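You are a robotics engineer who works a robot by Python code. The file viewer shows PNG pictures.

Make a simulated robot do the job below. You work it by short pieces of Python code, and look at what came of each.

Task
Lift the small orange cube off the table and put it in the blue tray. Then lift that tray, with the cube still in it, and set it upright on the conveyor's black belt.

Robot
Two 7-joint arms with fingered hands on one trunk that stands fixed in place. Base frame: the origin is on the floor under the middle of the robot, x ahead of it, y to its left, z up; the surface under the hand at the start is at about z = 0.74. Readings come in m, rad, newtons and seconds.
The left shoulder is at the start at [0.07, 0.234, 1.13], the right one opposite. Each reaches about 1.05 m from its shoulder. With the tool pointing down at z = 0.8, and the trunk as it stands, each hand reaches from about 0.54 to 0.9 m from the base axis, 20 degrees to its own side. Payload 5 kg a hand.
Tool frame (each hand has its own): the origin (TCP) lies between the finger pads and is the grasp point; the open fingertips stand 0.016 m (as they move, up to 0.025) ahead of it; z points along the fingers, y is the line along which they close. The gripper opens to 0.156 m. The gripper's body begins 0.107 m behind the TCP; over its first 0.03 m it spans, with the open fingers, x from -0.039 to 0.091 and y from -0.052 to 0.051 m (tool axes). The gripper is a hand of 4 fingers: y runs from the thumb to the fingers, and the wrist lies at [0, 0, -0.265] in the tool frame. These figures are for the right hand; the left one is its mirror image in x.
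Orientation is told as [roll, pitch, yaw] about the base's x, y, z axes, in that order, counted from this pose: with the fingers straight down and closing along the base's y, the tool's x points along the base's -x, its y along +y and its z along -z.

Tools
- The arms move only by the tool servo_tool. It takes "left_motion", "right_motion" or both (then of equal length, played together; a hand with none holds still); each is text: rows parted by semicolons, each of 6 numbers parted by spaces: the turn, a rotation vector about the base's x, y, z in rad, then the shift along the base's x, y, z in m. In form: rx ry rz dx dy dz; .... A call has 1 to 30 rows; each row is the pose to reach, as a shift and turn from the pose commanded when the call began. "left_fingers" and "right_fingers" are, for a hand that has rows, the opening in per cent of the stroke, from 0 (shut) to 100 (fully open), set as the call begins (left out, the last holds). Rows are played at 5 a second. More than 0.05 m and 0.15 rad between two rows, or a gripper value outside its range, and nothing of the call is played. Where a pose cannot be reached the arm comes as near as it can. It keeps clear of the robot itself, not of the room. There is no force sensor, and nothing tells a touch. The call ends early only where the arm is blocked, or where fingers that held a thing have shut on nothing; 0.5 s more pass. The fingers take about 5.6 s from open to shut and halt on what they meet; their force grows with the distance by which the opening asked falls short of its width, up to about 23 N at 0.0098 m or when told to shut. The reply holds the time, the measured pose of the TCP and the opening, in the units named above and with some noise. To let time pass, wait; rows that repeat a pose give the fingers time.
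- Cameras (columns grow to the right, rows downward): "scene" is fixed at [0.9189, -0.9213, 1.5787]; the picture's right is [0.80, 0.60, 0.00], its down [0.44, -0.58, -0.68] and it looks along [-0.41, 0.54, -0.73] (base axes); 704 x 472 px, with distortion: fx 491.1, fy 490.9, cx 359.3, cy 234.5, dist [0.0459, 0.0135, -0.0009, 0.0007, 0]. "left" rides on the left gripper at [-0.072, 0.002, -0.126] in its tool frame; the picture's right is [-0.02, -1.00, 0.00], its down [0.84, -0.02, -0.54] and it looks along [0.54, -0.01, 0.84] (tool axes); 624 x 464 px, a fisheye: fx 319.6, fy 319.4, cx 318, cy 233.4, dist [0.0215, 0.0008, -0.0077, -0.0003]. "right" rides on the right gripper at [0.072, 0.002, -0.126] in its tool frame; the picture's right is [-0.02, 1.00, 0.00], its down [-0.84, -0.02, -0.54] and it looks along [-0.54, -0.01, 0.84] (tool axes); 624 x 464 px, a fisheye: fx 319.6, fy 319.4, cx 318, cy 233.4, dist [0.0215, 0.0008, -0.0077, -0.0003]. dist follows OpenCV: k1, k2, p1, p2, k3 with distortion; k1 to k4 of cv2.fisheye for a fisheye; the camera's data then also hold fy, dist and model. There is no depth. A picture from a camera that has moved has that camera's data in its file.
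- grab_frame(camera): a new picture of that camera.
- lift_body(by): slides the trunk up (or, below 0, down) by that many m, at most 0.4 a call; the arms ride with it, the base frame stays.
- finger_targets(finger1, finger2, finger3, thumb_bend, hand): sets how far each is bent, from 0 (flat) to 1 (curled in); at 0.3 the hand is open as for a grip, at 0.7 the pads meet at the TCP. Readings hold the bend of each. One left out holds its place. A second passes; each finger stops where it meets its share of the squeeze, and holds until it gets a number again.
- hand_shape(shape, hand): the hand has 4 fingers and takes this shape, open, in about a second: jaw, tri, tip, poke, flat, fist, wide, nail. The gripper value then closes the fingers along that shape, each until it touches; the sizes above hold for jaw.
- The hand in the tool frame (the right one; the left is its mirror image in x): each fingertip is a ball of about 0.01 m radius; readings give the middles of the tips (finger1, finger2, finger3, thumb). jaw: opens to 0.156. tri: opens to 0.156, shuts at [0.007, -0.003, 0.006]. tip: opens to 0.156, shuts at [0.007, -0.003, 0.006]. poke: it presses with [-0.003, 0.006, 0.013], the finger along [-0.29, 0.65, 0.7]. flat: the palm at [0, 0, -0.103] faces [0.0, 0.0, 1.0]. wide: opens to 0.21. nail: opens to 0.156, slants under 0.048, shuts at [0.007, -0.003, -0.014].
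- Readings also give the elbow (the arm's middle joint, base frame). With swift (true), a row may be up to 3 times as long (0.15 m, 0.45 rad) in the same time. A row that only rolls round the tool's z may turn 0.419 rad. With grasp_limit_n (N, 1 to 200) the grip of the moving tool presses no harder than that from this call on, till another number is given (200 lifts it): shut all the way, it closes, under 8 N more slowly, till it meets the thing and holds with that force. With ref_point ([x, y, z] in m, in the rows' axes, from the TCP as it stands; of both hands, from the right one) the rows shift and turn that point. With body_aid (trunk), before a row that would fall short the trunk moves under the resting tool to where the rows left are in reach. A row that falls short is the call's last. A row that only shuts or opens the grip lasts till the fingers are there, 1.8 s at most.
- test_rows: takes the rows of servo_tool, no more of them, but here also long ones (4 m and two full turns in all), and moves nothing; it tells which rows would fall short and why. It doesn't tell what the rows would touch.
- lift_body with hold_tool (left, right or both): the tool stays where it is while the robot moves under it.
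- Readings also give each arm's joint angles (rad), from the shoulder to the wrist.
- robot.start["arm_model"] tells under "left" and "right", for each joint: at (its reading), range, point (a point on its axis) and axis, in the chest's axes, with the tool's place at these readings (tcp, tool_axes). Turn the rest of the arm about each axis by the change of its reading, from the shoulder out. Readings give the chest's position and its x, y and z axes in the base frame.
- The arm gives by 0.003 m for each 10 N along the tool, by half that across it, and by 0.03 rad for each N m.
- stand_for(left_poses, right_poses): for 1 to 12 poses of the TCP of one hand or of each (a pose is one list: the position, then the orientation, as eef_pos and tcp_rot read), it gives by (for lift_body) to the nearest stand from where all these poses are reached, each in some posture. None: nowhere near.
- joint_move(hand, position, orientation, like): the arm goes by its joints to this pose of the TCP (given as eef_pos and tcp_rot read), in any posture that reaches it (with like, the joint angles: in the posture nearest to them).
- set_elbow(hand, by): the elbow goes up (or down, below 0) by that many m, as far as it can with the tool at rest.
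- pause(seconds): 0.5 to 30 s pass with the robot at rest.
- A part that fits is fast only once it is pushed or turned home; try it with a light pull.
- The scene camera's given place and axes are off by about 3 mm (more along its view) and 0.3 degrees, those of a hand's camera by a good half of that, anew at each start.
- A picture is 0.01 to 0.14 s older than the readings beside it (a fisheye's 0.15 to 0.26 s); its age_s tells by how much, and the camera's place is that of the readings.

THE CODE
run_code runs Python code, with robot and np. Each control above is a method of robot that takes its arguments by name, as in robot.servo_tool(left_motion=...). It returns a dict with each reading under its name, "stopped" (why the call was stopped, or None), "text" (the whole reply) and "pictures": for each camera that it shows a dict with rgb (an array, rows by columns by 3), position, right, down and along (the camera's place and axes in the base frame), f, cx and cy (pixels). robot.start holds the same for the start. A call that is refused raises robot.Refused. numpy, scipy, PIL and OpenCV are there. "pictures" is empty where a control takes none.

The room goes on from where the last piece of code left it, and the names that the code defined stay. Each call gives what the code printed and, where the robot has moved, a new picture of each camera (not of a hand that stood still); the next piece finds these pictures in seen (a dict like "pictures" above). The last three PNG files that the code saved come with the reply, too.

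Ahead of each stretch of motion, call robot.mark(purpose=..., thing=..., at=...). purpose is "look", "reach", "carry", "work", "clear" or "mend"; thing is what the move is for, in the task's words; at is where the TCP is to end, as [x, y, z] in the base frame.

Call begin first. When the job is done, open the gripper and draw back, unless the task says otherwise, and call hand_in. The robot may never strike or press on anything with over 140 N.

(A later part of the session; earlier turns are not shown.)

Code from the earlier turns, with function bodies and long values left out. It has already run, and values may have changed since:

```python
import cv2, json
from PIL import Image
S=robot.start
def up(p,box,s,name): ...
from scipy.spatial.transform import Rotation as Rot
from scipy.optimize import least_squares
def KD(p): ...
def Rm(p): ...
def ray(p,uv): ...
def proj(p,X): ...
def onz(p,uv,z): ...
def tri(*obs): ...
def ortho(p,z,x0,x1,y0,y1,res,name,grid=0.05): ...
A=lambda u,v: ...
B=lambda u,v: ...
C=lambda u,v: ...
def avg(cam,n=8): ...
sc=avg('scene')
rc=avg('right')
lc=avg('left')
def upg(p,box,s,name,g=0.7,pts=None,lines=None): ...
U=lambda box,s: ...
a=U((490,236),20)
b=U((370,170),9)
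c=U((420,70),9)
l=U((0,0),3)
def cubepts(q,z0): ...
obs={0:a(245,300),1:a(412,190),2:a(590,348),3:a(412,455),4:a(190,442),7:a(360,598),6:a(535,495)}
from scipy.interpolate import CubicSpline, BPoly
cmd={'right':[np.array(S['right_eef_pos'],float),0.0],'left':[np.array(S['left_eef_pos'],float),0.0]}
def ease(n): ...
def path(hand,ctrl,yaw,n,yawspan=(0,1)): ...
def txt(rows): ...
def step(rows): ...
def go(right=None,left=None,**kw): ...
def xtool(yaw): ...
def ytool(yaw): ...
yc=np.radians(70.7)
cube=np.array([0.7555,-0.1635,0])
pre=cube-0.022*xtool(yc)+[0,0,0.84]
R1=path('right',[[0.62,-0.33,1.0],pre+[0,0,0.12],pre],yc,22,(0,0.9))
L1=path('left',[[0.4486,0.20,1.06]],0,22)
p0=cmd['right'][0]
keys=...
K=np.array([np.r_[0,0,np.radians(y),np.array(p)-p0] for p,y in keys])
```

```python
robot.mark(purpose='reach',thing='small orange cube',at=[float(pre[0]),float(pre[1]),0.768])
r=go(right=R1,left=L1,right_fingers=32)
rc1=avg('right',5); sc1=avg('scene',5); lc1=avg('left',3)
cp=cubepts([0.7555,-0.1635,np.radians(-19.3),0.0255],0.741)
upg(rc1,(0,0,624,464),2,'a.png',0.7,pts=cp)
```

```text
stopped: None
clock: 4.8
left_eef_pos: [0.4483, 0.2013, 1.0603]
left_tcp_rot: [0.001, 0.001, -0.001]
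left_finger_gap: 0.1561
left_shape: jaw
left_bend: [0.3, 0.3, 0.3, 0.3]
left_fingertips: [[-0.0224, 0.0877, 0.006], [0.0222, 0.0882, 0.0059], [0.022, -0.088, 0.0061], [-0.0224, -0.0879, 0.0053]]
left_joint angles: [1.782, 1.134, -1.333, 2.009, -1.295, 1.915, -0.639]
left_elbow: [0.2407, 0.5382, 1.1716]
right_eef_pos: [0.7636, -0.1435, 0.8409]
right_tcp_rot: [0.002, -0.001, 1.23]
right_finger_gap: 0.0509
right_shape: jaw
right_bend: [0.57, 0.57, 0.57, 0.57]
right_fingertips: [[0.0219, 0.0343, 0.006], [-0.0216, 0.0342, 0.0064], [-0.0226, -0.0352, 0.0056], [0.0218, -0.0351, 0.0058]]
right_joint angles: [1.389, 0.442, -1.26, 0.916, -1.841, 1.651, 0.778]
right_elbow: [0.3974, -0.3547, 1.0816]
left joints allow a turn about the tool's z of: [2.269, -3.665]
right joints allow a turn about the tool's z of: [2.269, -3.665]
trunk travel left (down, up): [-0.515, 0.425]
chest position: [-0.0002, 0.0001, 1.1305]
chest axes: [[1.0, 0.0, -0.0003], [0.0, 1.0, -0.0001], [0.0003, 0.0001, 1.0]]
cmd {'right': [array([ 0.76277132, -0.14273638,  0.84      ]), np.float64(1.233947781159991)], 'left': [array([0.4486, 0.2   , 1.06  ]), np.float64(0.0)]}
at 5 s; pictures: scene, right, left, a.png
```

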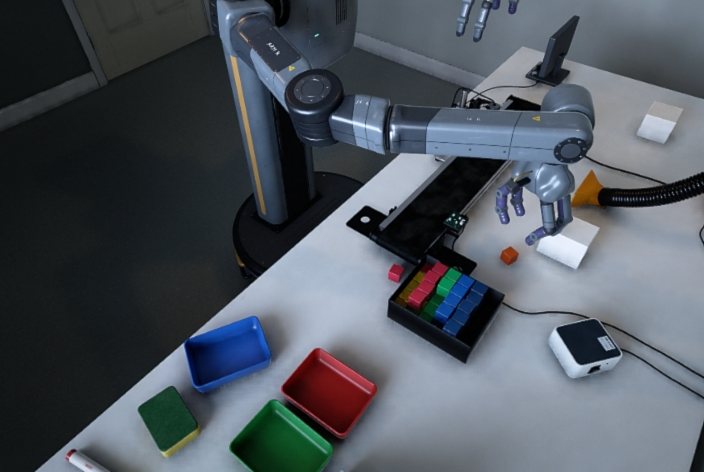

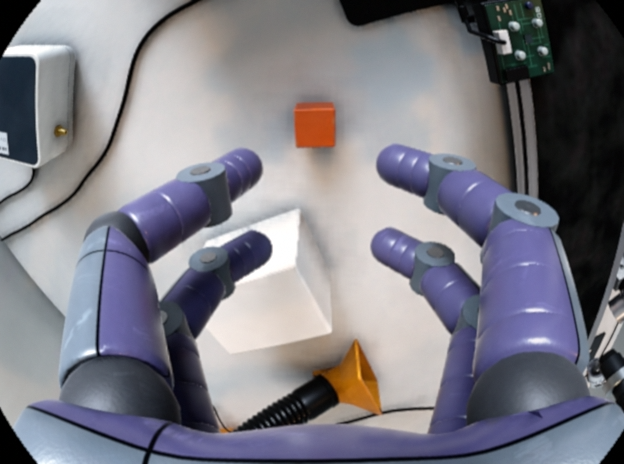

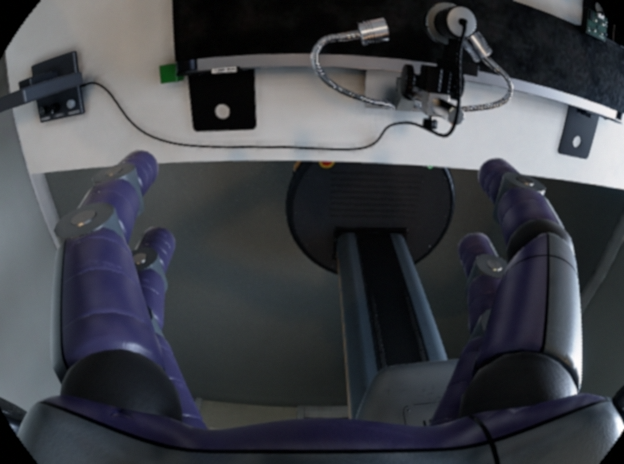

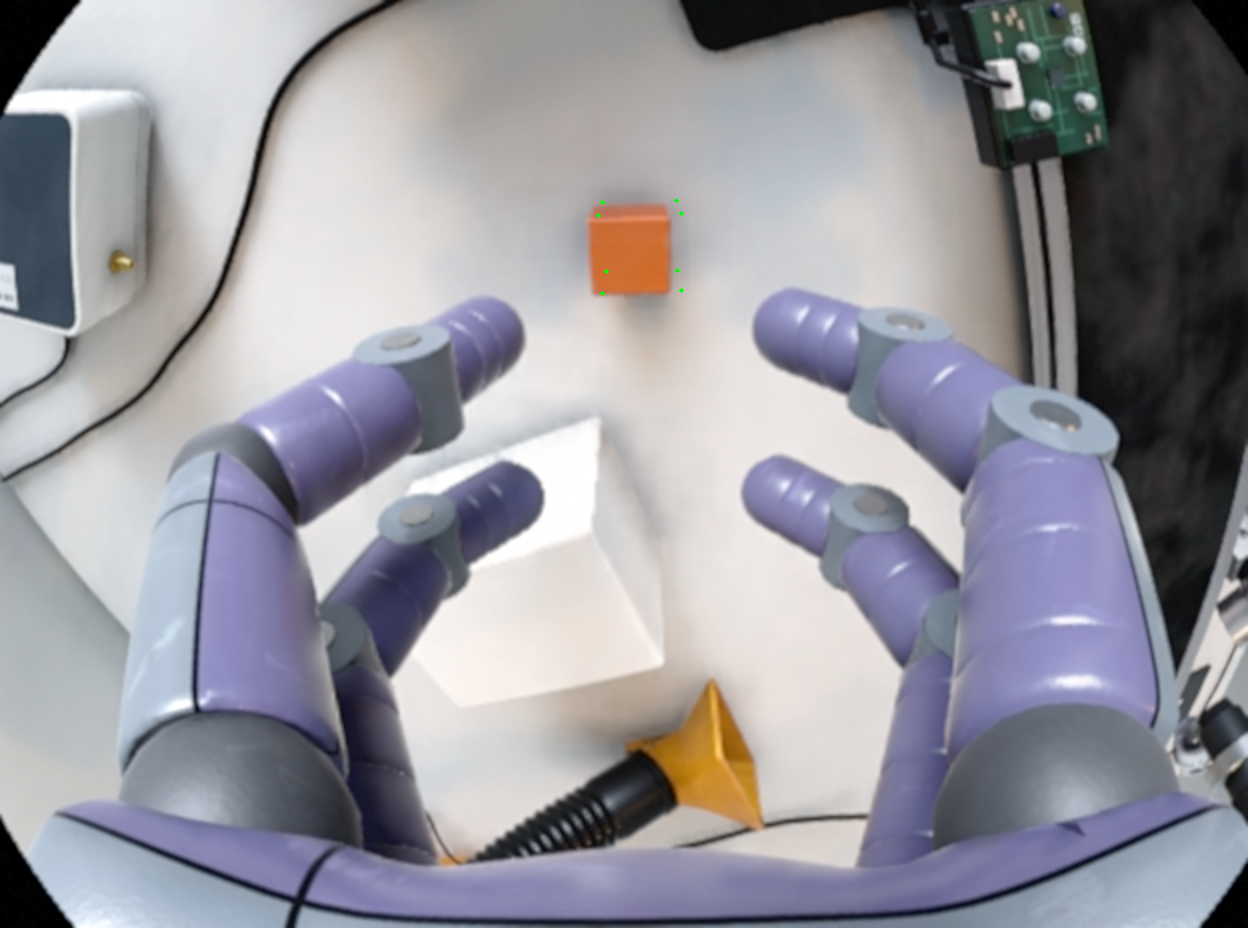

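```python
print('white bottom corner',tri((sc,A(826,720)),(rc1,C(599,417))))
print('white top corner',tri((sc,A(862,630)),(rc1,C(590,533))))
print('white top corner2',tri((sc,A(915,562)),(rc1,C(663,663))))
print('foot corner',tri((sc,b(960,850)),(rc1,C(708,48))))
print('pcb',tri((sc,b(760,370)),(rc1,C(1109,144))))
print('pcb screw',tri((sc,b(752,402)),(rc1,C(1086,101))),tri((sc,b(715,440)),(rc1,C(1075,45))))
print('cube top',tri((sc,a(415,323)),(rc1,C(630,256))))
for z in (0.79,0.795,0.8):
    print(z,onz(rc1,[C(1062,170),C(1077,380)],z).round(4).tolist(),onz(rc1,[C(1038,170),C(1060,380)],z).round(4).tolist())
def tips(r,h='right'):
    R=Rot.from_euler('xyz',r[h+'_tcp_rot']).as_matrix()@np.diag([-1,1,-1.])
    return np.array(r[h+'_fingertips'])@R.T+r[h+'_eef_pos']
T=tips(r);print(T)
upg(rc1,(200,80,440,280),5,'a.png',0.8,pts=np.r_[T,cp])
upg(sc1,(480,180,580,280),10,'b.png',0.8,pts=np.r_[T,cp])
upg(lc1,(150,0,624,170),4,'c.png',0.55)
```

```text
white bottom corner (array([ 0.7947, -0.1048,  0.7476]), [array([ 0.3, -0.1]), array([ 0.3, -0.6])])
white top corner (array([ 0.7941, -0.1046,  0.8195]), [array([ 0.1, -0. ]), array([ 0. , -0.2])])
white top corner2 (array([ 0.7956, -0.0351,  0.8158]), [array([-0.1,  0.2]), array([0.2, 0.8])])
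foot corner (array([ 0.7092, -0.218 ,  0.7419]), [array([0.9, 0.4]), array([ 2.8, -1.4])])
pcb (array([ 0.612 , -0.1658,  0.8064]), [array([0.3, 0.8]), array([2.8, 1.1])])
pcb screw (array([ 0.6179, -0.1791,  0.8078]), [array([0.5, 1.2]), array([5. , 1.5])]) (array([ 0.617 , -0.1951,  0.8067]), [array([0.6, 1.3]), array([5.3, 1.3])])
cube top (array([ 0.7573, -0.1652,  0.7696]), [array([0.7, 0. ]), array([ 1.7, -1.7])])
0.79 [[0.6218, -0.1573, 0.79], [0.6216, -0.0819, 0.79]] [[0.6308, -0.1591, 0.79], [0.6291, -0.0843, 0.79]]
0.795 [[0.6251, -0.1588, 0.795], [0.6249, -0.0856, 0.795]] [[0.6339, -0.1605, 0.795], [0.6323, -0.0879, 0.795]]
0.8 [[0.6284, -0.1603, 0.8], [0.6283, -0.0892, 0.8]] [[0.637, -0.162, 0.8], [0.6354, -0.0915, 0.8]]
[[ 0.72394357 -0.15266656  0.83494671]
 [ 0.73857653 -0.1117011   0.83459002]
 [ 0.80432065 -0.13395582  0.83525221]
 [ 0.78938594 -0.17576856  0.83500801]]
at 5 s; pictures: a.png, b.png, c.png
```

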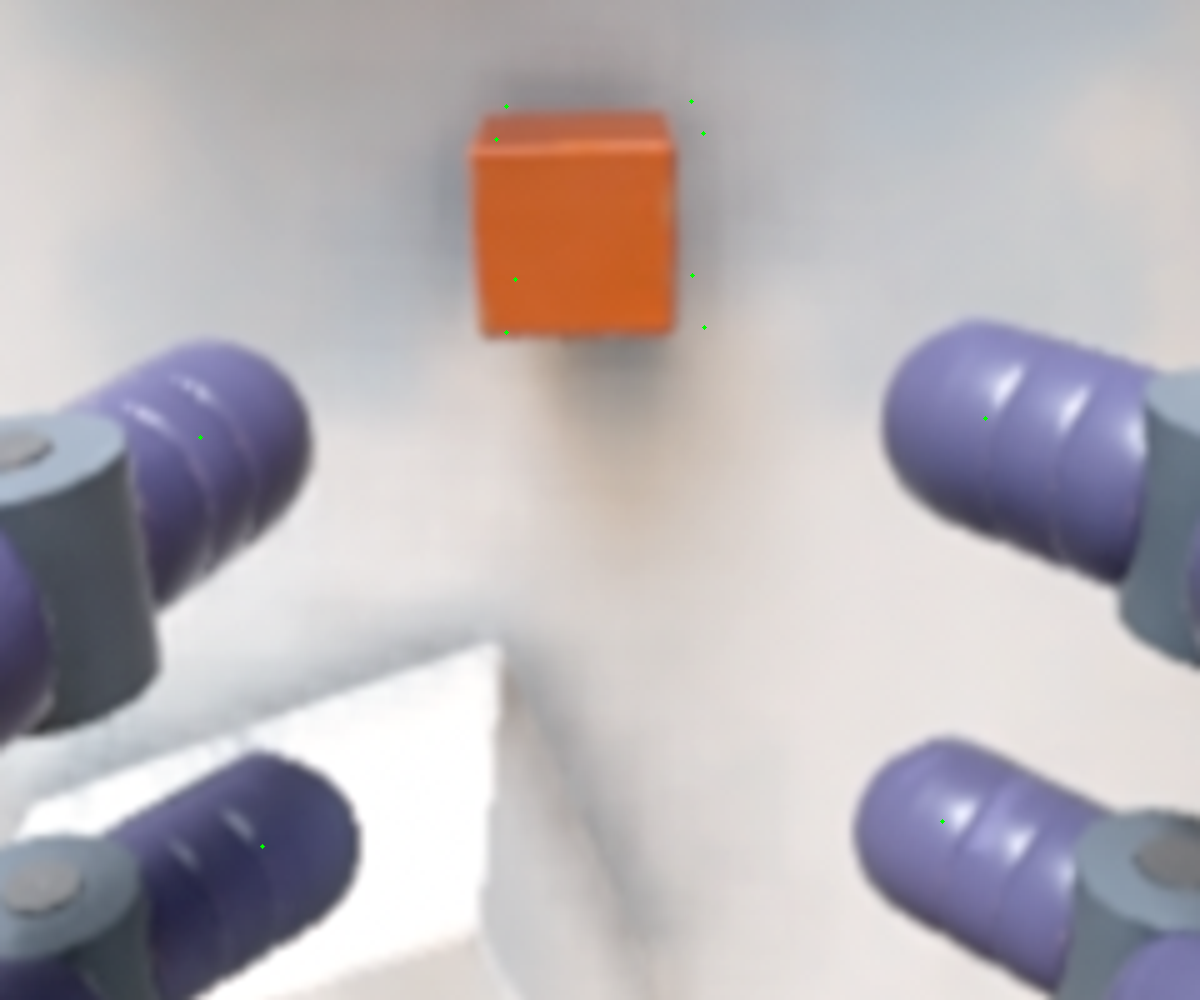

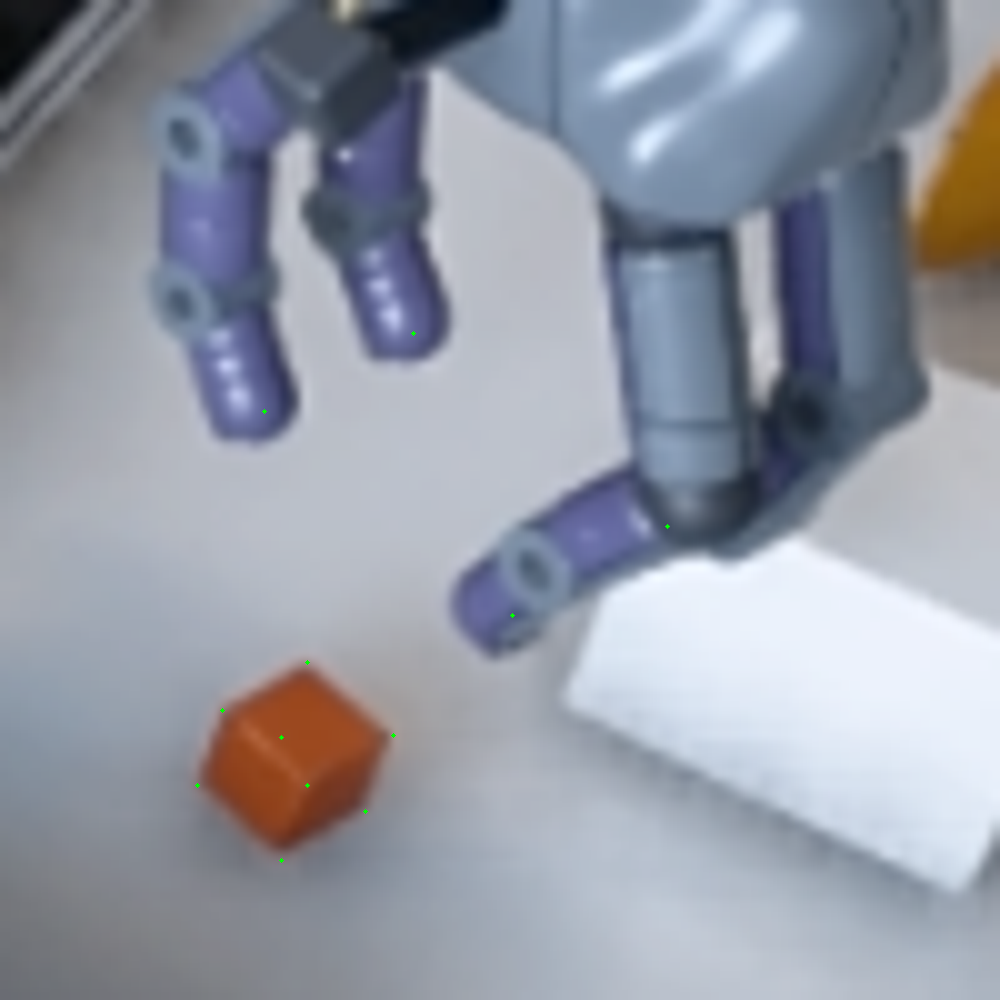

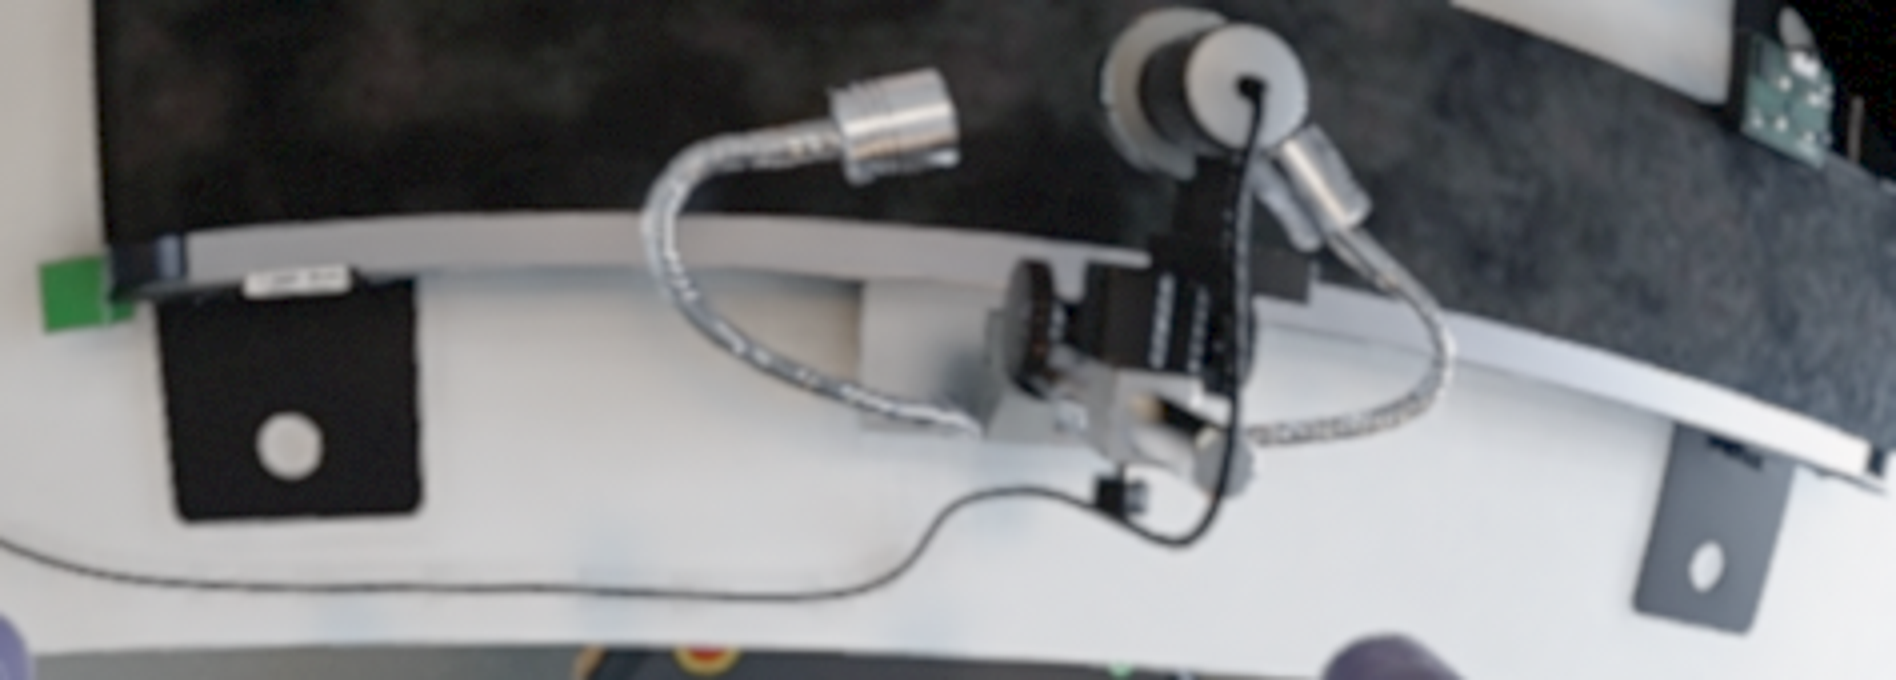

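```python
a1=U((200,80),5);b1=U((480,180),10);c1=U((150,0),4)
def corr(p,d):
    q=dict(p);R=Rm(p);q['position']=p['position']+R@d[:3];R2=R@Rot.from_rotvec(d[3:]).as_matrix()
    q['right'],q['down'],q['along']=R2.T;return q
views={'s':(sc,0),'r':(rc,1),'r1':(rc1,1),'l':(lc,2),'l1':(lc1,2)}
feat={'hole':[('s',A(141,598)),('r',C(985,189)),('l',l(1353,362)),('l1',c1(1707,566))],
'redtop':[('s',b(238,896)),('r',C(832,412)),('l',l(1597,91))],
'scope':[('s',c(672,312)),('l',l(398,67)),('l1',c1(1250,88))],
'pole':[('s',c(402,195)),('l',l(412,345)),('l1',c1(1226,470))],
'wb':[('s',b1(562,703)),('r1',a1(500,642))],
'wt':[('s',A(862,630)),('r1',C(590,533))],
'wt2':[('s',A(915,562)),('r1',C(663,663))],
'foot':[('s',b(960,850)),('r1',C(704,46))],
'scr1':[('s',b(752,402)),('r1',C(1086,101)),('l1',c1(1757,124))],
'scr2':[('s',b(715,440)),('r1',C(1075,45)),('l1',c1(1779,130))],
'scr3':[('s',b(808,432)),('r1',C(1040,110)),('l1',c1(1765,92))],
'f1':[('s',A(66,614)),('r',C(934,143)),('l',l(1420,421)),('l1',c1(1750,631))],
'f2':[('s',A(146,542)),('r',C(1038,157)),('l',l(1270,406)),('l1',c1(1636,609))],
}
known=[('r1',a1(985,420),T[0]),('r1',a1(947,826),T[1]),('r1',a1(266,843),T[2]),('r1',a1(208,442),T[3]),('s',b1(252,400),T[0]),('s',b1(403,320),T[1]),('s',b1(495,610),T[3])]
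cubeobs=[('s',i,o) for i,o in obs.items()]+[('r1',0,a1(680,140)),('r1',3,a1(469,146)),('r1',1,a1(676,336)),('r1',2,a1(482,339)),('r1',4,a1(668,110)),('r1',7,a1(482,115))]
names=list(feat)
X0=np.array([tri(*[(views[v][0],o) for v,o in feat[n]])[0] for n in names])
sig=np.array([[.003,.003,.005,.0052,.0052,.0052],[.0018,.0018,.003,.003,.003,.003],[.0018,.0018,.003,.003,.003,.003]])
def res(q):
    d=q[:18].reshape(3,6);V={k:corr(p,d[i]) for k,(p,i) in views.items()};X=q[23:].reshape(-1,3);cpp=cubepts(q[18:22],q[22])
    o=[(d/sig).ravel()]
    for n,x in zip(names,X):
        for v,uv in feat[n]:o.append((proj(V[v],x)-uv)/0.6)
    for v,uv,x in known:o.append((proj(V[v],x)-uv)/(1.3 if v=='r1' else 0.6))
    for v,i,uv in cubeobs:o.append((proj(V[v],cpp[i])-uv)/0.6)
    return np.concatenate(o)
f=least_squares(res,np.r_[np.zeros(18),0.7555,-0.1635,-0.337,0.0255,0.741,X0.ravel()],loss='soft_l1',x_scale=0.003)
D=f.x[:18].reshape(3,6);print(D.round(4));print('cube',f.x[18:23],np.degrees(f.x[20]));print(np.sqrt(np.mean(f.fun**2)),np.abs(f.fun).max())
for n,x in zip(names,f.x[23:].reshape(-1,3)):print(n,x.round(4))
```

```text
[[ 0.0001  0.0008 -0.005  -0.0039  0.001  -0.0048]
 [ 0.0002 -0.0002 -0.0002 -0.0013 -0.0033  0.0029]
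 [ 0.0001  0.0015 -0.0028 -0.0001  0.0054  0.0014]]
cube [ 0.75940466 -0.1631606  -0.34563983  0.02589489  0.73827972] -19.803703602131083
0.7774555442462601 3.9363637685129524
hole [ 0.4355 -0.2599  0.744 ]
redtop [ 0.5905 -0.3586  0.7672]
scope [0.5559 0.0855 0.9265]
pole [0.4755 0.0843 0.9358]
wb [ 0.7974 -0.1006  0.7395]
wt [ 0.7971 -0.0999  0.8131]
wt2 [ 0.7985 -0.0289  0.8098]
foot [ 0.7119 -0.2187  0.7391]
scr1 [ 0.6187 -0.1792  0.804 ]
scr2 [ 0.6184 -0.1952  0.8033]
scr3 [ 0.6356 -0.1794  0.8046]
f1 [ 0.4099 -0.3012  0.7459]
f2 [ 0.409  -0.221   0.7443]
at 5 s; pictures: none, as the robot has not moved
```

```python
cube=np.array([0.759,-0.1635,0])
g=cube-0.022*xtool(yc)+[0,0,0.7612]-np.array([0.0004,-0.0004,0.0005])
robot.mark(purpose='reach',thing='small orange cube',at=[float(v) for v in g])
r=go(right=path('right',[g+[0,0,0.04],g],yc,7))
p=robot.grab_frame(camera='right')['pictures']['right']
upg(corr(p,D[1]),(200,80,440,280),4,'a.png',0.8,pts=tips(r))
```

```text
stopped: None
clock: 6.7
left_eef_pos: [0.4438, 0.2001, 1.062]
left_tcp_rot: [0.002, -0.003, 0.0]
left_finger_gap: 0.1561
left_shape: jaw
left_bend: [0.3, 0.3, 0.3, 0.3]
left_fingertips: [[-0.0224, 0.0877, 0.006], [0.0222, 0.0882, 0.0059], [0.022, -0.088, 0.0061], [-0.0224, -0.0879, 0.0053]]
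left_joint angles: [1.78, 1.134, -1.333, 2.011, -1.297, 1.915, -0.637]
left_elbow: [0.2407, 0.5382, 1.1716]
right_eef_pos: [0.7633, -0.1405, 0.7785]
right_tcp_rot: [0.024, 0.012, 1.232]
right_finger_gap: 0.0515
right_shape: jaw
right_bend: [0.59, 0.57, 0.57, 0.57]
right_fingertips: [[0.0217, 0.0317, 0.0032], [-0.0216, 0.0342, 0.0064], [-0.0226, -0.0352, 0.0056], [0.0218, -0.0351, 0.0058]]
right_joint angles: [1.325, 0.393, -1.285, 0.824, -1.855, 1.581, 0.74]
right_elbow: [0.3997, -0.341, 1.0564]
right joints allow a turn about the tool's z of: [2.269, -3.665]
trunk travel left (down, up): [-0.515, 0.425]
chest position: [-0.003, 0.0009, 1.1305]
chest axes: [[1.0, -0.0003, 0.0034], [0.0003, 1.0, -0.0005], [-0.0034, 0.0005, 1.0]]
cmd {'right': [array([ 0.76587132, -0.14233638,  0.7607    ]), np.float64(1.233947781159991)], 'left': [array([0.4486, 0.2   , 1.06  ]), np.float64(0.0)]}
at 7 s; pictures: scene, right, left, a.png
```

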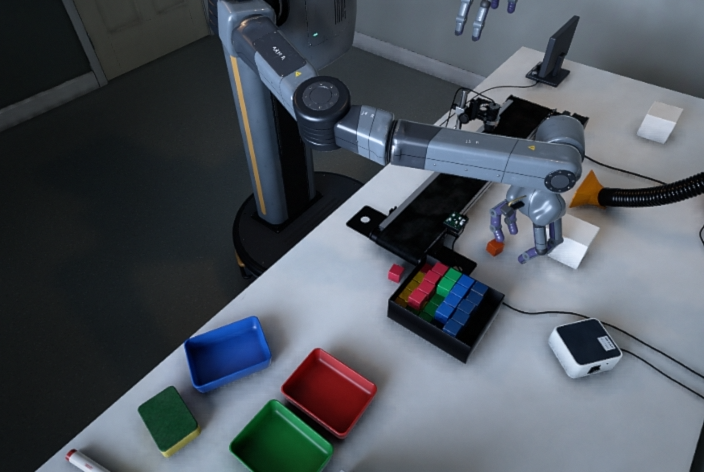

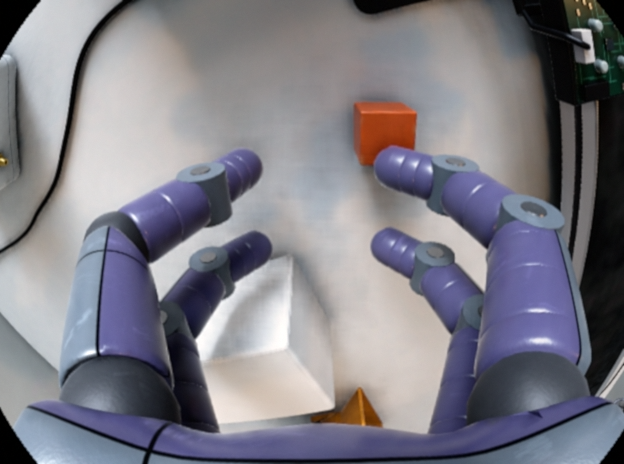

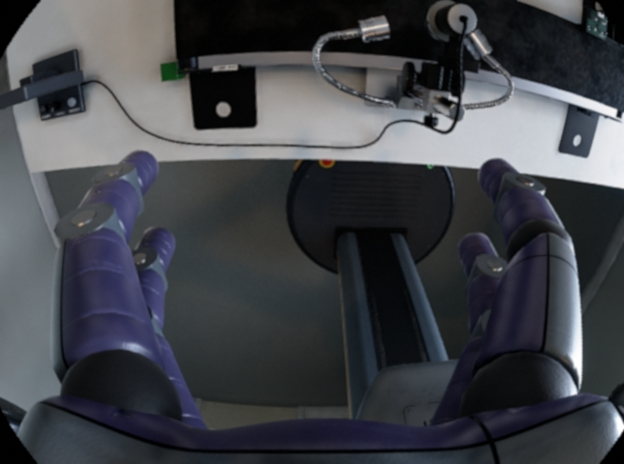

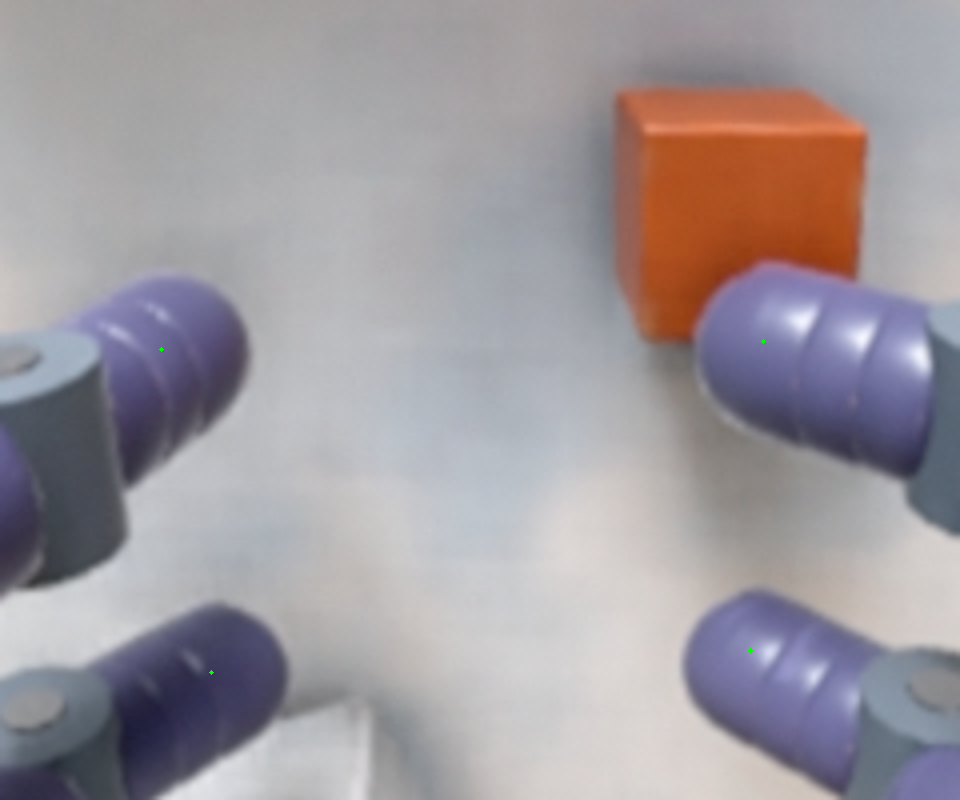

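```python
a2=U((200,80),4); pc=corr(p,D[1])
o2=[(0,a2(868,128)),(3,a2(643,130)),(2,a2(643,343)),(4,a2(803,89)),(7,a2(613,89))]
f2=least_squares(lambda q:np.concatenate([proj(pc,cubepts([*q,0.0257],0.7395)[i])-o for i,o in o2]),[0.73,-0.155,-0.33]);print(f2.x,np.degrees(f2.x[2]),f2.fun.round(1))
def orange(p,box):
    im=p['rgb'].astype(float);m=(im[...,0]>1.6*im[...,1])&(im[...,0]>2.0*im[...,2])&(im[...,0]>60)
    M=np.zeros_like(m);M[box[1]:box[3],box[0]:box[2]]=1;m&=M
    v,u=np.nonzero(m);return np.array([u.mean(),v.mean()]),len(u)
for q in (sc1,seen['scene']):
    uv,n=orange(q,(470,225,530,275));print(uv,n,onz(corr(q,D[0]),uv,0.7525))
print(tips(r))
```

```text
[ 0.72235874 -0.15854121 -0.31648095] -18.133022478707883 [-0.6 -0.3 -0.3 -0.5 -0.1  0.1  1.   0.2  0.1  0.6]
[508.8159204  255.34825871] 201 [ 0.7593485  -0.16439726  0.7525    ]
[494.38333333 247.21666667] 180 [ 0.72340091 -0.16205146  0.7525    ]
[[ 0.72611691 -0.15043455  0.77632222]
 [ 0.73806456 -0.10877822  0.77266377]
 [ 0.80384768 -0.1309099   0.77178616]
 [ 0.78899271 -0.1727504   0.77212142]]
at 7 s; pictures: none, as the robot has not moved
```

```python
cube=np.array([0.7228,-0.160,0]); yc=np.radians(71.5)
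pre=cube-0.022*xtool(yc)+[0,0,0.803]
p0=cmd['right'][0]
robot.mark(purpose='mend',thing='small orange cube',at=[float(v) for v in pre])
rows=path('right',[p0+[0,0,0.045],p0+[0,0,0.048],p0+[0,0,0.048],pre],yc,8);print(rows.round(4))
r=go(right=rows)
p=avg('right',4);pc=corr(p,D[1])
upg(pc,(200,60,440,260),4,'a.png',0.8,pts=np.r_[tips(r),cubepts([*cube[:2],yc-np.pi/2,0.0257],0.7395)])
uv,n=orange(avg('scene',3),(470,225,530,275));print(uv,n,onz(corr(sc,D[0]),uv,0.7525))
```

```text
[[ 0.      0.      0.0005 -0.      0.      0.003 ]
 [ 0.      0.      0.002  -0.      0.      0.0116]
 [ 0.      0.      0.0043 -0.      0.      0.0244]
 [ 0.      0.      0.007  -0.0007  0.0001  0.0395]
 [ 0.      0.      0.0097 -0.012   0.0011  0.0458]
 [ 0.      0.      0.0119 -0.0247  0.0022  0.0441]
 [ 0.      0.      0.0134 -0.0331  0.0029  0.0428]
 [ 0.      0.      0.014  -0.0361  0.0032  0.0423]]
stopped: None
clock: 8.8
left_eef_pos: [0.447, 0.1996, 1.0622]
left_tcp_rot: [0.0, -0.002, 0.0]
left_finger_gap: 0.1561
left_shape: jaw
left_bend: [0.3, 0.3, 0.3, 0.3]
left_fingertips: [[-0.0224, 0.0877, 0.006], [0.0222, 0.0882, 0.0059], [0.022, -0.088, 0.0061], [-0.0224, -0.0879, 0.0053]]
left_joint angles: [1.782, 1.134, -1.332, 2.009, -1.295, 1.916, -0.637]
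left_elbow: [0.2418, 0.539, 1.1746]
right_eef_pos: [0.7306, -0.1385, 0.8023]
right_tcp_rot: [-0.001, 0.0, 1.251]
right_finger_gap: 0.0508
right_shape: jaw
right_bend: [0.57, 0.57, 0.57, 0.57]
right_fingertips: [[0.022, 0.0339, 0.0068], [-0.0216, 0.0342, 0.0064], [-0.0226, -0.0352, 0.0056], [0.0218, -0.0351, 0.0058]]
right_joint angles: [1.319, 0.522, -1.279, 1.084, -1.84, 1.609, 0.845]
right_elbow: [0.3815, -0.3811, 1.0591]
right joints allow a turn about the tool's z of: [2.094, -3.84]
trunk travel left (down, up): [-0.515, 0.425]
chest position: [0.0001, 0.0009, 1.1292]
chest axes: [[1.0, 0.0, -0.0002], [0.0, 1.0, 0.0], [0.0002, 0.0, 1.0]]
cmd {'right': [array([ 0.7297807 , -0.13913688,  0.803     ]), np.float64(1.2479104151759457)], 'left': [array([0.4486, 0.2   , 1.06  ]), np.float64(0.0)]}
[493.26041667 245.890625  ] 192 [ 0.71960296 -0.15999113  0.7525    ]
at 9 s; pictures: scene, right, left, a.png
```

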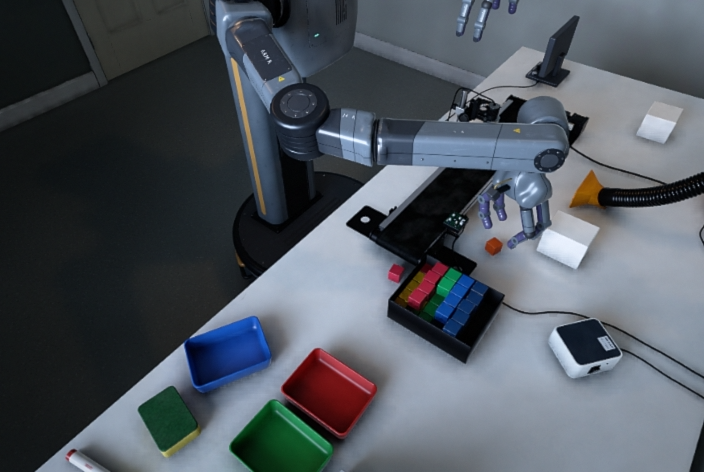

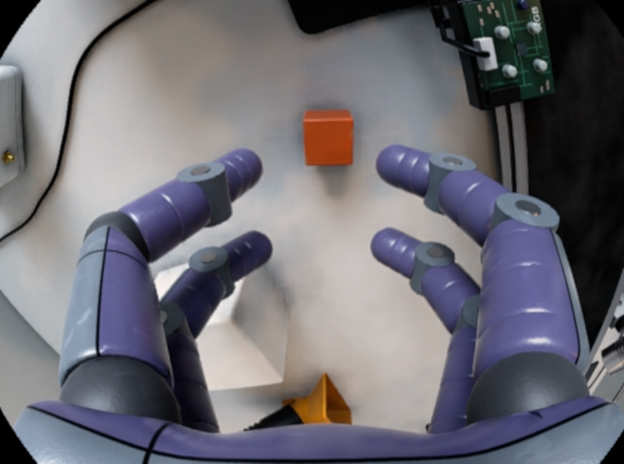

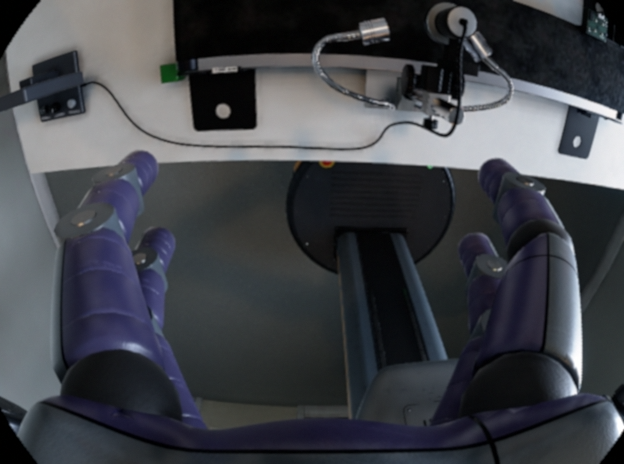

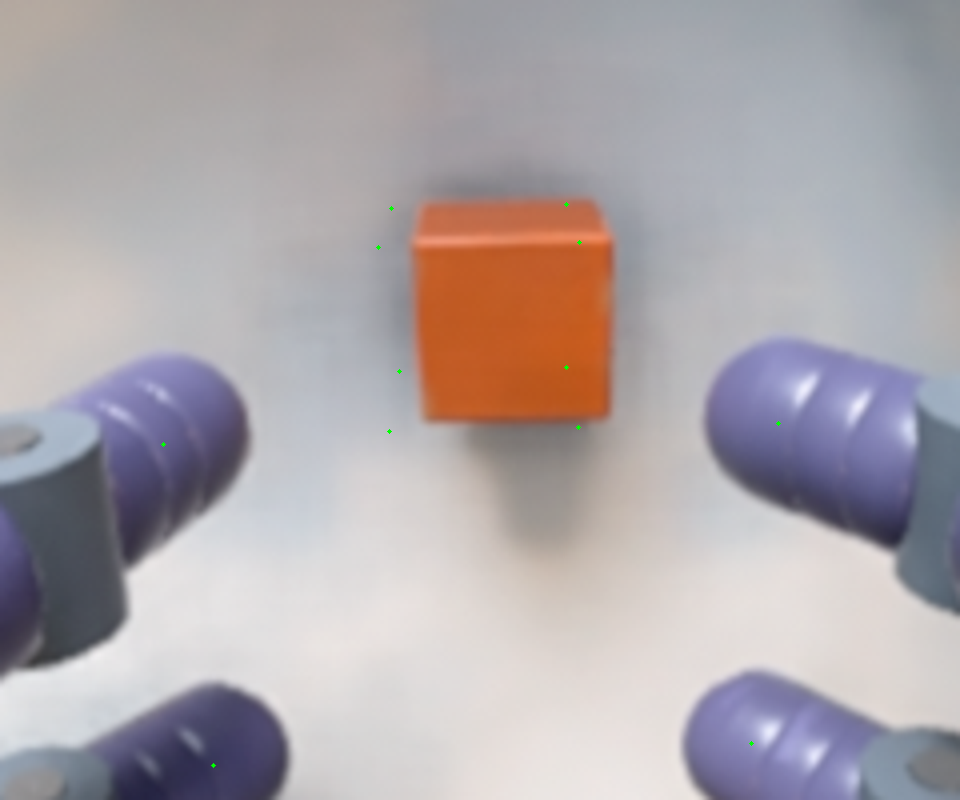

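```python
a2=U((200,60),4)
o2=[(0,a2(614,236)),(3,a2(411,239)),(2,a2(423,422)),(1,a2(611,419)),(4,a2(597,198)),(7,a2(421,202))]
f2=least_squares(lambda q:np.concatenate([proj(pc,cubepts([*q,0.026],0.7395)[i])-o for i,o in o2]),[0.73,-0.155,-0.33]);print(f2.x,np.degrees(f2.x[2]),f2.fun.round(1))
def toolR(r,h='right'): return Rot.from_euler('xyz',r[h+'_tcp_rot']).as_matrix()@np.diag([-1,1,-1.])
def ontoolx(p,r,uv,x):
    R=toolR(r);o=R.T@(p['position']-r['right_eef_pos']);d=R.T@ray(p,uv);return (o+d*(x-o[0])/d[0]).round(4)
for n,uv in (('f1 DIP',[452,160]),('f1 PIP',[534,208]),('th DIP',[200,170]),('th PIP',[115,232])): print(n,ontoolx(pc,r,uv,0.034))
for n,uv in (('f1 DIP',[524,171]),('f1 PIP',[560,217]),('th DIP',[112,181])): print('open',n,ontoolx(corr(rc,D[1]),S,uv,0.034))
print('pcb',onz(pc,[[483,110],[555,92]],0.803))
```

```text
[ 0.71823526 -0.15942699 -0.31887817] -18.27037307516884 [ 0.3 -0.5  0.1 -0.1 -0.6  0.9  0.4  0.6  0.1 -0.4 -0.3 -0.5]
f1 DIP [ 0.034   0.0504 -0.0177]
f1 PIP [ 0.034   0.0635 -0.0551]
th DIP [ 0.034  -0.0424 -0.0224]
th PIP [ 0.034  -0.0545 -0.0631]
open f1 DIP [ 0.034   0.0758 -0.0297]
open f1 PIP [ 0.034   0.0678 -0.0627]
open th DIP [ 0.034  -0.078  -0.0278]
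pcb [[ 0.64854247 -0.16518313  0.803     ]
 [ 0.60881095 -0.16575417  0.803     ]]
at 9 s; pictures: none, as the robot has not moved
```

```python
cube=np.array([0.7185,-0.1595,0])
g=cube-0.022*xtool(yc)+[0,0,0.7612]-np.array([0.0006,0.0003,0.0])
robot.mark(purpose='reach',thing='small orange cube',at=[float(v) for v in g])
r=go(right=path('right',[g+[0,0,0.025],g],yc,6))
p=robot.grab_frame(camera='right')['pictures']['right'];pc=corr(p,D[1])
uv,n=orange(p,(200,60,440,280));T=tips(r);e=uv-proj(pc,(T[0]+T[3])/2);print(uv,n,e)
if np.abs(e).max()<12 and r['right_eef_pos'][2]<0.764:
    r=go(right=np.zeros((1,6)),right_fingers=9,grasp_limit_n=10)
    p=robot.grab_frame(camera='right')['pictures']['right'];pc=corr(p,D[1])
upg(pc,(200,80,440,280),4,'a.png',0.8,pts=tips(r))
```

```text
stopped: None
clock: 10.4
left_eef_pos: [0.447, 0.1997, 1.0621]
left_tcp_rot: [0.0, -0.002, 0.0]
left_finger_gap: 0.1561
left_shape: jaw
left_bend: [0.3, 0.3, 0.3, 0.3]
left_fingertips: [[-0.0224, 0.0877, 0.006], [0.0222, 0.0882, 0.0059], [0.022, -0.088, 0.0061], [-0.0224, -0.0879, 0.0053]]
left_joint angles: [1.782, 1.134, -1.333, 2.009, -1.295, 1.916, -0.637]
left_elbow: [0.2417, 0.5391, 1.1738]
right_eef_pos: [0.7255, -0.1387, 0.7619]
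right_tcp_rot: [0.001, 0.002, 1.251]
right_finger_gap: 0.0508
right_shape: jaw
right_bend: [0.57, 0.57, 0.57, 0.57]
right_fingertips: [[0.022, 0.0339, 0.0068], [-0.0216, 0.0342, 0.0064], [-0.0226, -0.0352, 0.0056], [0.0218, -0.0351, 0.0058]]
right_joint angles: [1.271, 0.525, -1.297, 1.086, -1.855, 1.553, 0.846]
right_elbow: [0.3761, -0.3808, 1.0453]
right joints allow a turn about the tool's z of: [2.094, -3.84]
trunk travel left (down, up): [-0.515, 0.425]
chest position: [0.0001, 0.001, 1.1292]
chest axes: [[1.0, 0.0, -0.0002], [0.0, 1.0, -0.0001], [0.0002, 0.0001, 1.0]]
cmd {'right': [array([ 0.7248807 , -0.13893688,  0.7612    ]), np.float64(1.2479104151759457)], 'left': [array([0.4486, 0.2   , 1.06  ]), np.float64(0.0)]}
[316.73128158 165.74276527] 4354 [ 0.51384246 -2.67805059]
stopped: None
clock: 11.9
left_eef_pos: [0.4469, 0.1996, 1.0621]
left_tcp_rot: [0.0, -0.002, 0.0]
left_finger_gap: 0.1561
left_shape: jaw
left_bend: [0.3, 0.3, 0.3, 0.3]
left_fingertips: [[-0.0224, 0.0877, 0.006], [0.0222, 0.0882, 0.0059], [0.022, -0.088, 0.0061], [-0.0224, -0.0879, 0.0053]]
left_joint angles: [1.782, 1.134, -1.333, 2.009, -1.295, 1.916, -0.637]
left_elbow: [0.2417, 0.5391, 1.1738]
right_eef_pos: [0.7255, -0.1386, 0.7622]
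right_tcp_rot: [-0.002, 0.0, 1.25]
right_finger_gap: 0.0181
right_shape: jaw
right_bend: [0.65, 0.71, 0.71, 0.64]
right_fingertips: [[0.0223, 0.0198, 0.0058], [-0.022, 0.0082, 0.0018], [-0.0218, -0.0084, 0.0012], [0.022, -0.0196, 0.0061]]
right_joint angles: [1.271, 0.525, -1.297, 1.086, -1.855, 1.553, 0.846]
right_elbow: [0.3761, -0.3808, 1.0453]
right joints allow a turn about the tool's z of: [2.094, -3.84]
trunk travel left (down, up): [-0.515, 0.425]
chest position: [-0.0, 0.001, 1.1292]
chest axes: [[1.0, 0.0, -0.0001], [0.0, 1.0, -0.0001], [0.0001, 0.0001, 1.0]]
cmd {'right': [array([ 0.7248807 , -0.13893688,  0.7612    ]), np.float64(1.2479104151759457)], 'left': [array([0.4486, 0.2   , 1.06  ]), np.float64(0.0)]}
at 12 s; pictures: scene, right, a.png
```

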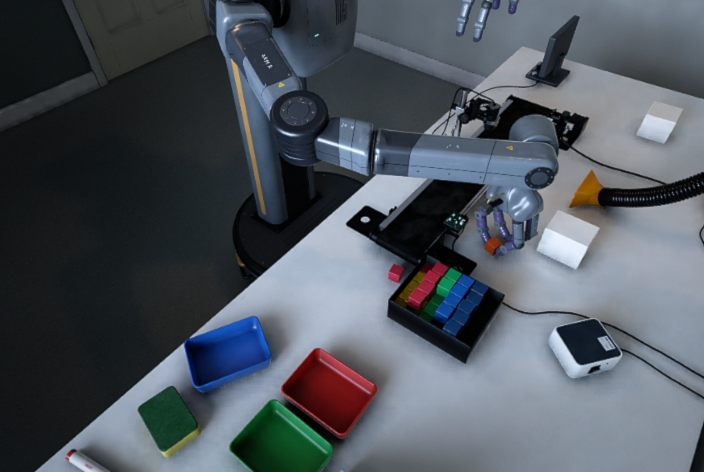

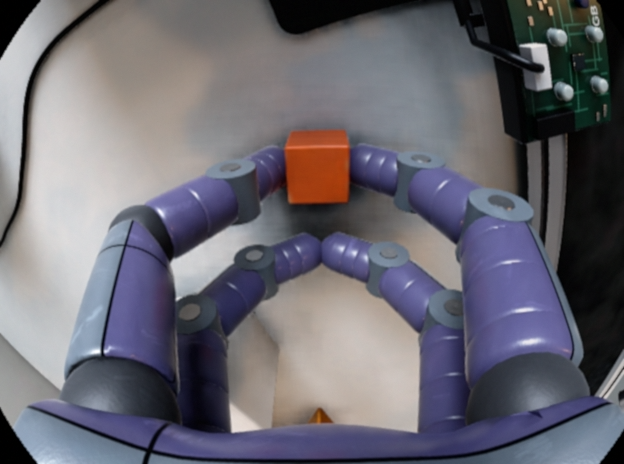

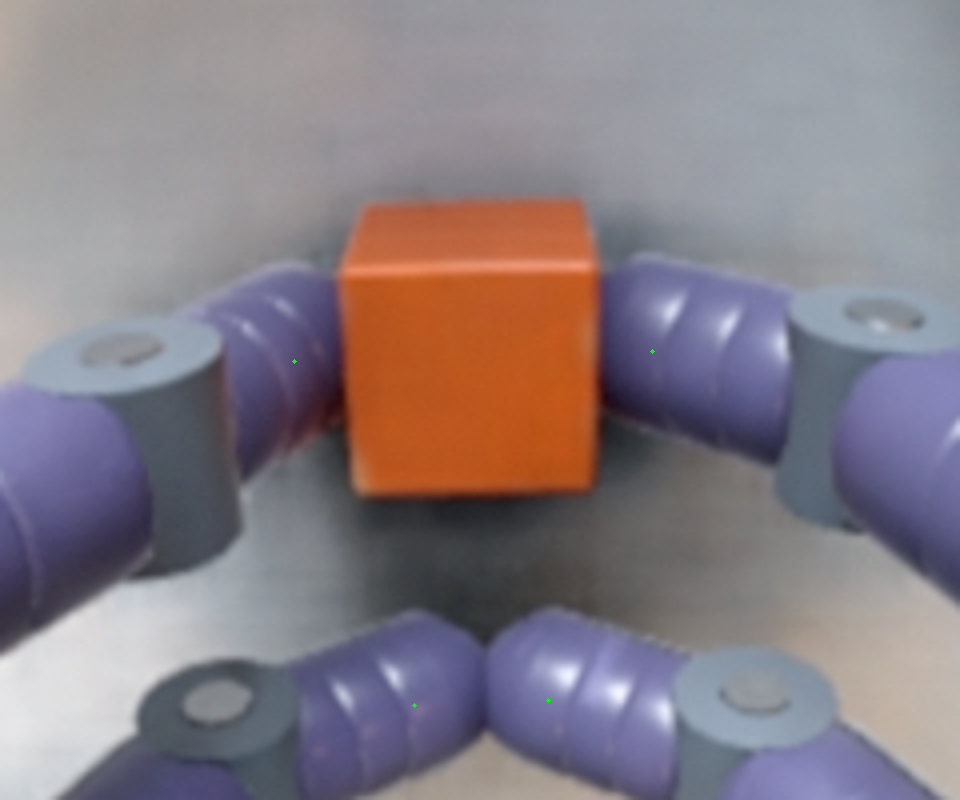

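```python
for n,uv in (('f1 DIP',[421,158]),('f1 PIP',[507,202]),('th DIP',[230,167])): print(n,ontoolx(pc,r,uv,0.035))
hold_img=p
ta=U((170,300),9);tb=U((85,60),8)
rim_s=[ta(*q) for q in [(250,320),(400,265),(550,210),(700,155),(780,150),(820,225),(860,340),(900,455),(130,400),(150,510),(175,640),(198,745),(400,765),(600,675),(800,580)]]
rim_r=[tb(*q) for q in [(300,92),(500,163),(700,238),(850,298),(925,380),(890,530),(840,690),(795,840),(735,918),(620,875),(380,785),(200,725),(75,610),(100,470),(135,300),(170,150),(225,78)]]
def sdrr(P,x,y,yaw,w,L,rad):
    d=(P[:,:2]-[x,y])@np.array([[np.cos(yaw),-np.sin(yaw)],[np.sin(yaw),np.cos(yaw)]])
    q=np.abs(d)-[w/2-rad,L/2-rad];return np.linalg.norm(np.maximum(q,0),axis=1)+np.minimum(q.max(1),0)-rad
def rr(x,y,yaw,w,L,rad,z,n=12):
    o=[]
    for k,(sx,sy) in enumerate(((1,1),(-1,1),(-1,-1),(1,-1))):
        for t in np.linspace(0,np.pi/2,6)+k*np.pi/2:o.append([sx*(w/2-rad)+rad*np.cos(t),sy*(L/2-rad)+rad*np.sin(t),0])
    o=np.array(o+o[:1]);o=np.concatenate([np.linspace(o[i],o[i+1],n if np.linalg.norm(o[i]-o[i+1])>0.02 else 2) for i in range(len(o)-1)])
    return o@Rot.from_euler('z',yaw).as_matrix().T+[x,y,z]
scc,rcc=corr(sc,D[0]),corr(rc,D[1])
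ft=least_squares(lambda q:np.r_[sdrr(onz(scc,rim_s,q[6]),*q[:6]),sdrr(onz(rcc,rim_r,q[6]),*q[:6])],[0.452,-0.70,-0.47,0.10,0.135,0.01,0.776]);print(ft.x.round(4),np.degrees(ft.x[2]),np.abs(ft.fun).max())
upg(corr(seen['scene'],D[0]),(170,300,290,405),7,'a.png',0.7,lines=[rr(*ft.x),rr(*ft.x[:6],0.74)])
upg(rcc,(85,60,215,185),6,'b.png',0.7,lines=[rr(*ft.x),rr(*ft.x[:6],0.74)])
```

```text
f1 DIP [ 0.035   0.0382 -0.0172]
f1 PIP [ 0.035   0.055  -0.0519]
th DIP [ 0.035  -0.0303 -0.0221]
[ 0.4548 -0.7055 -0.4795  0.1074  0.1406  0.0132  0.772 ] -27.47206244499969 0.0026581790130653787
at 12 s; pictures: a.png, b.png
```

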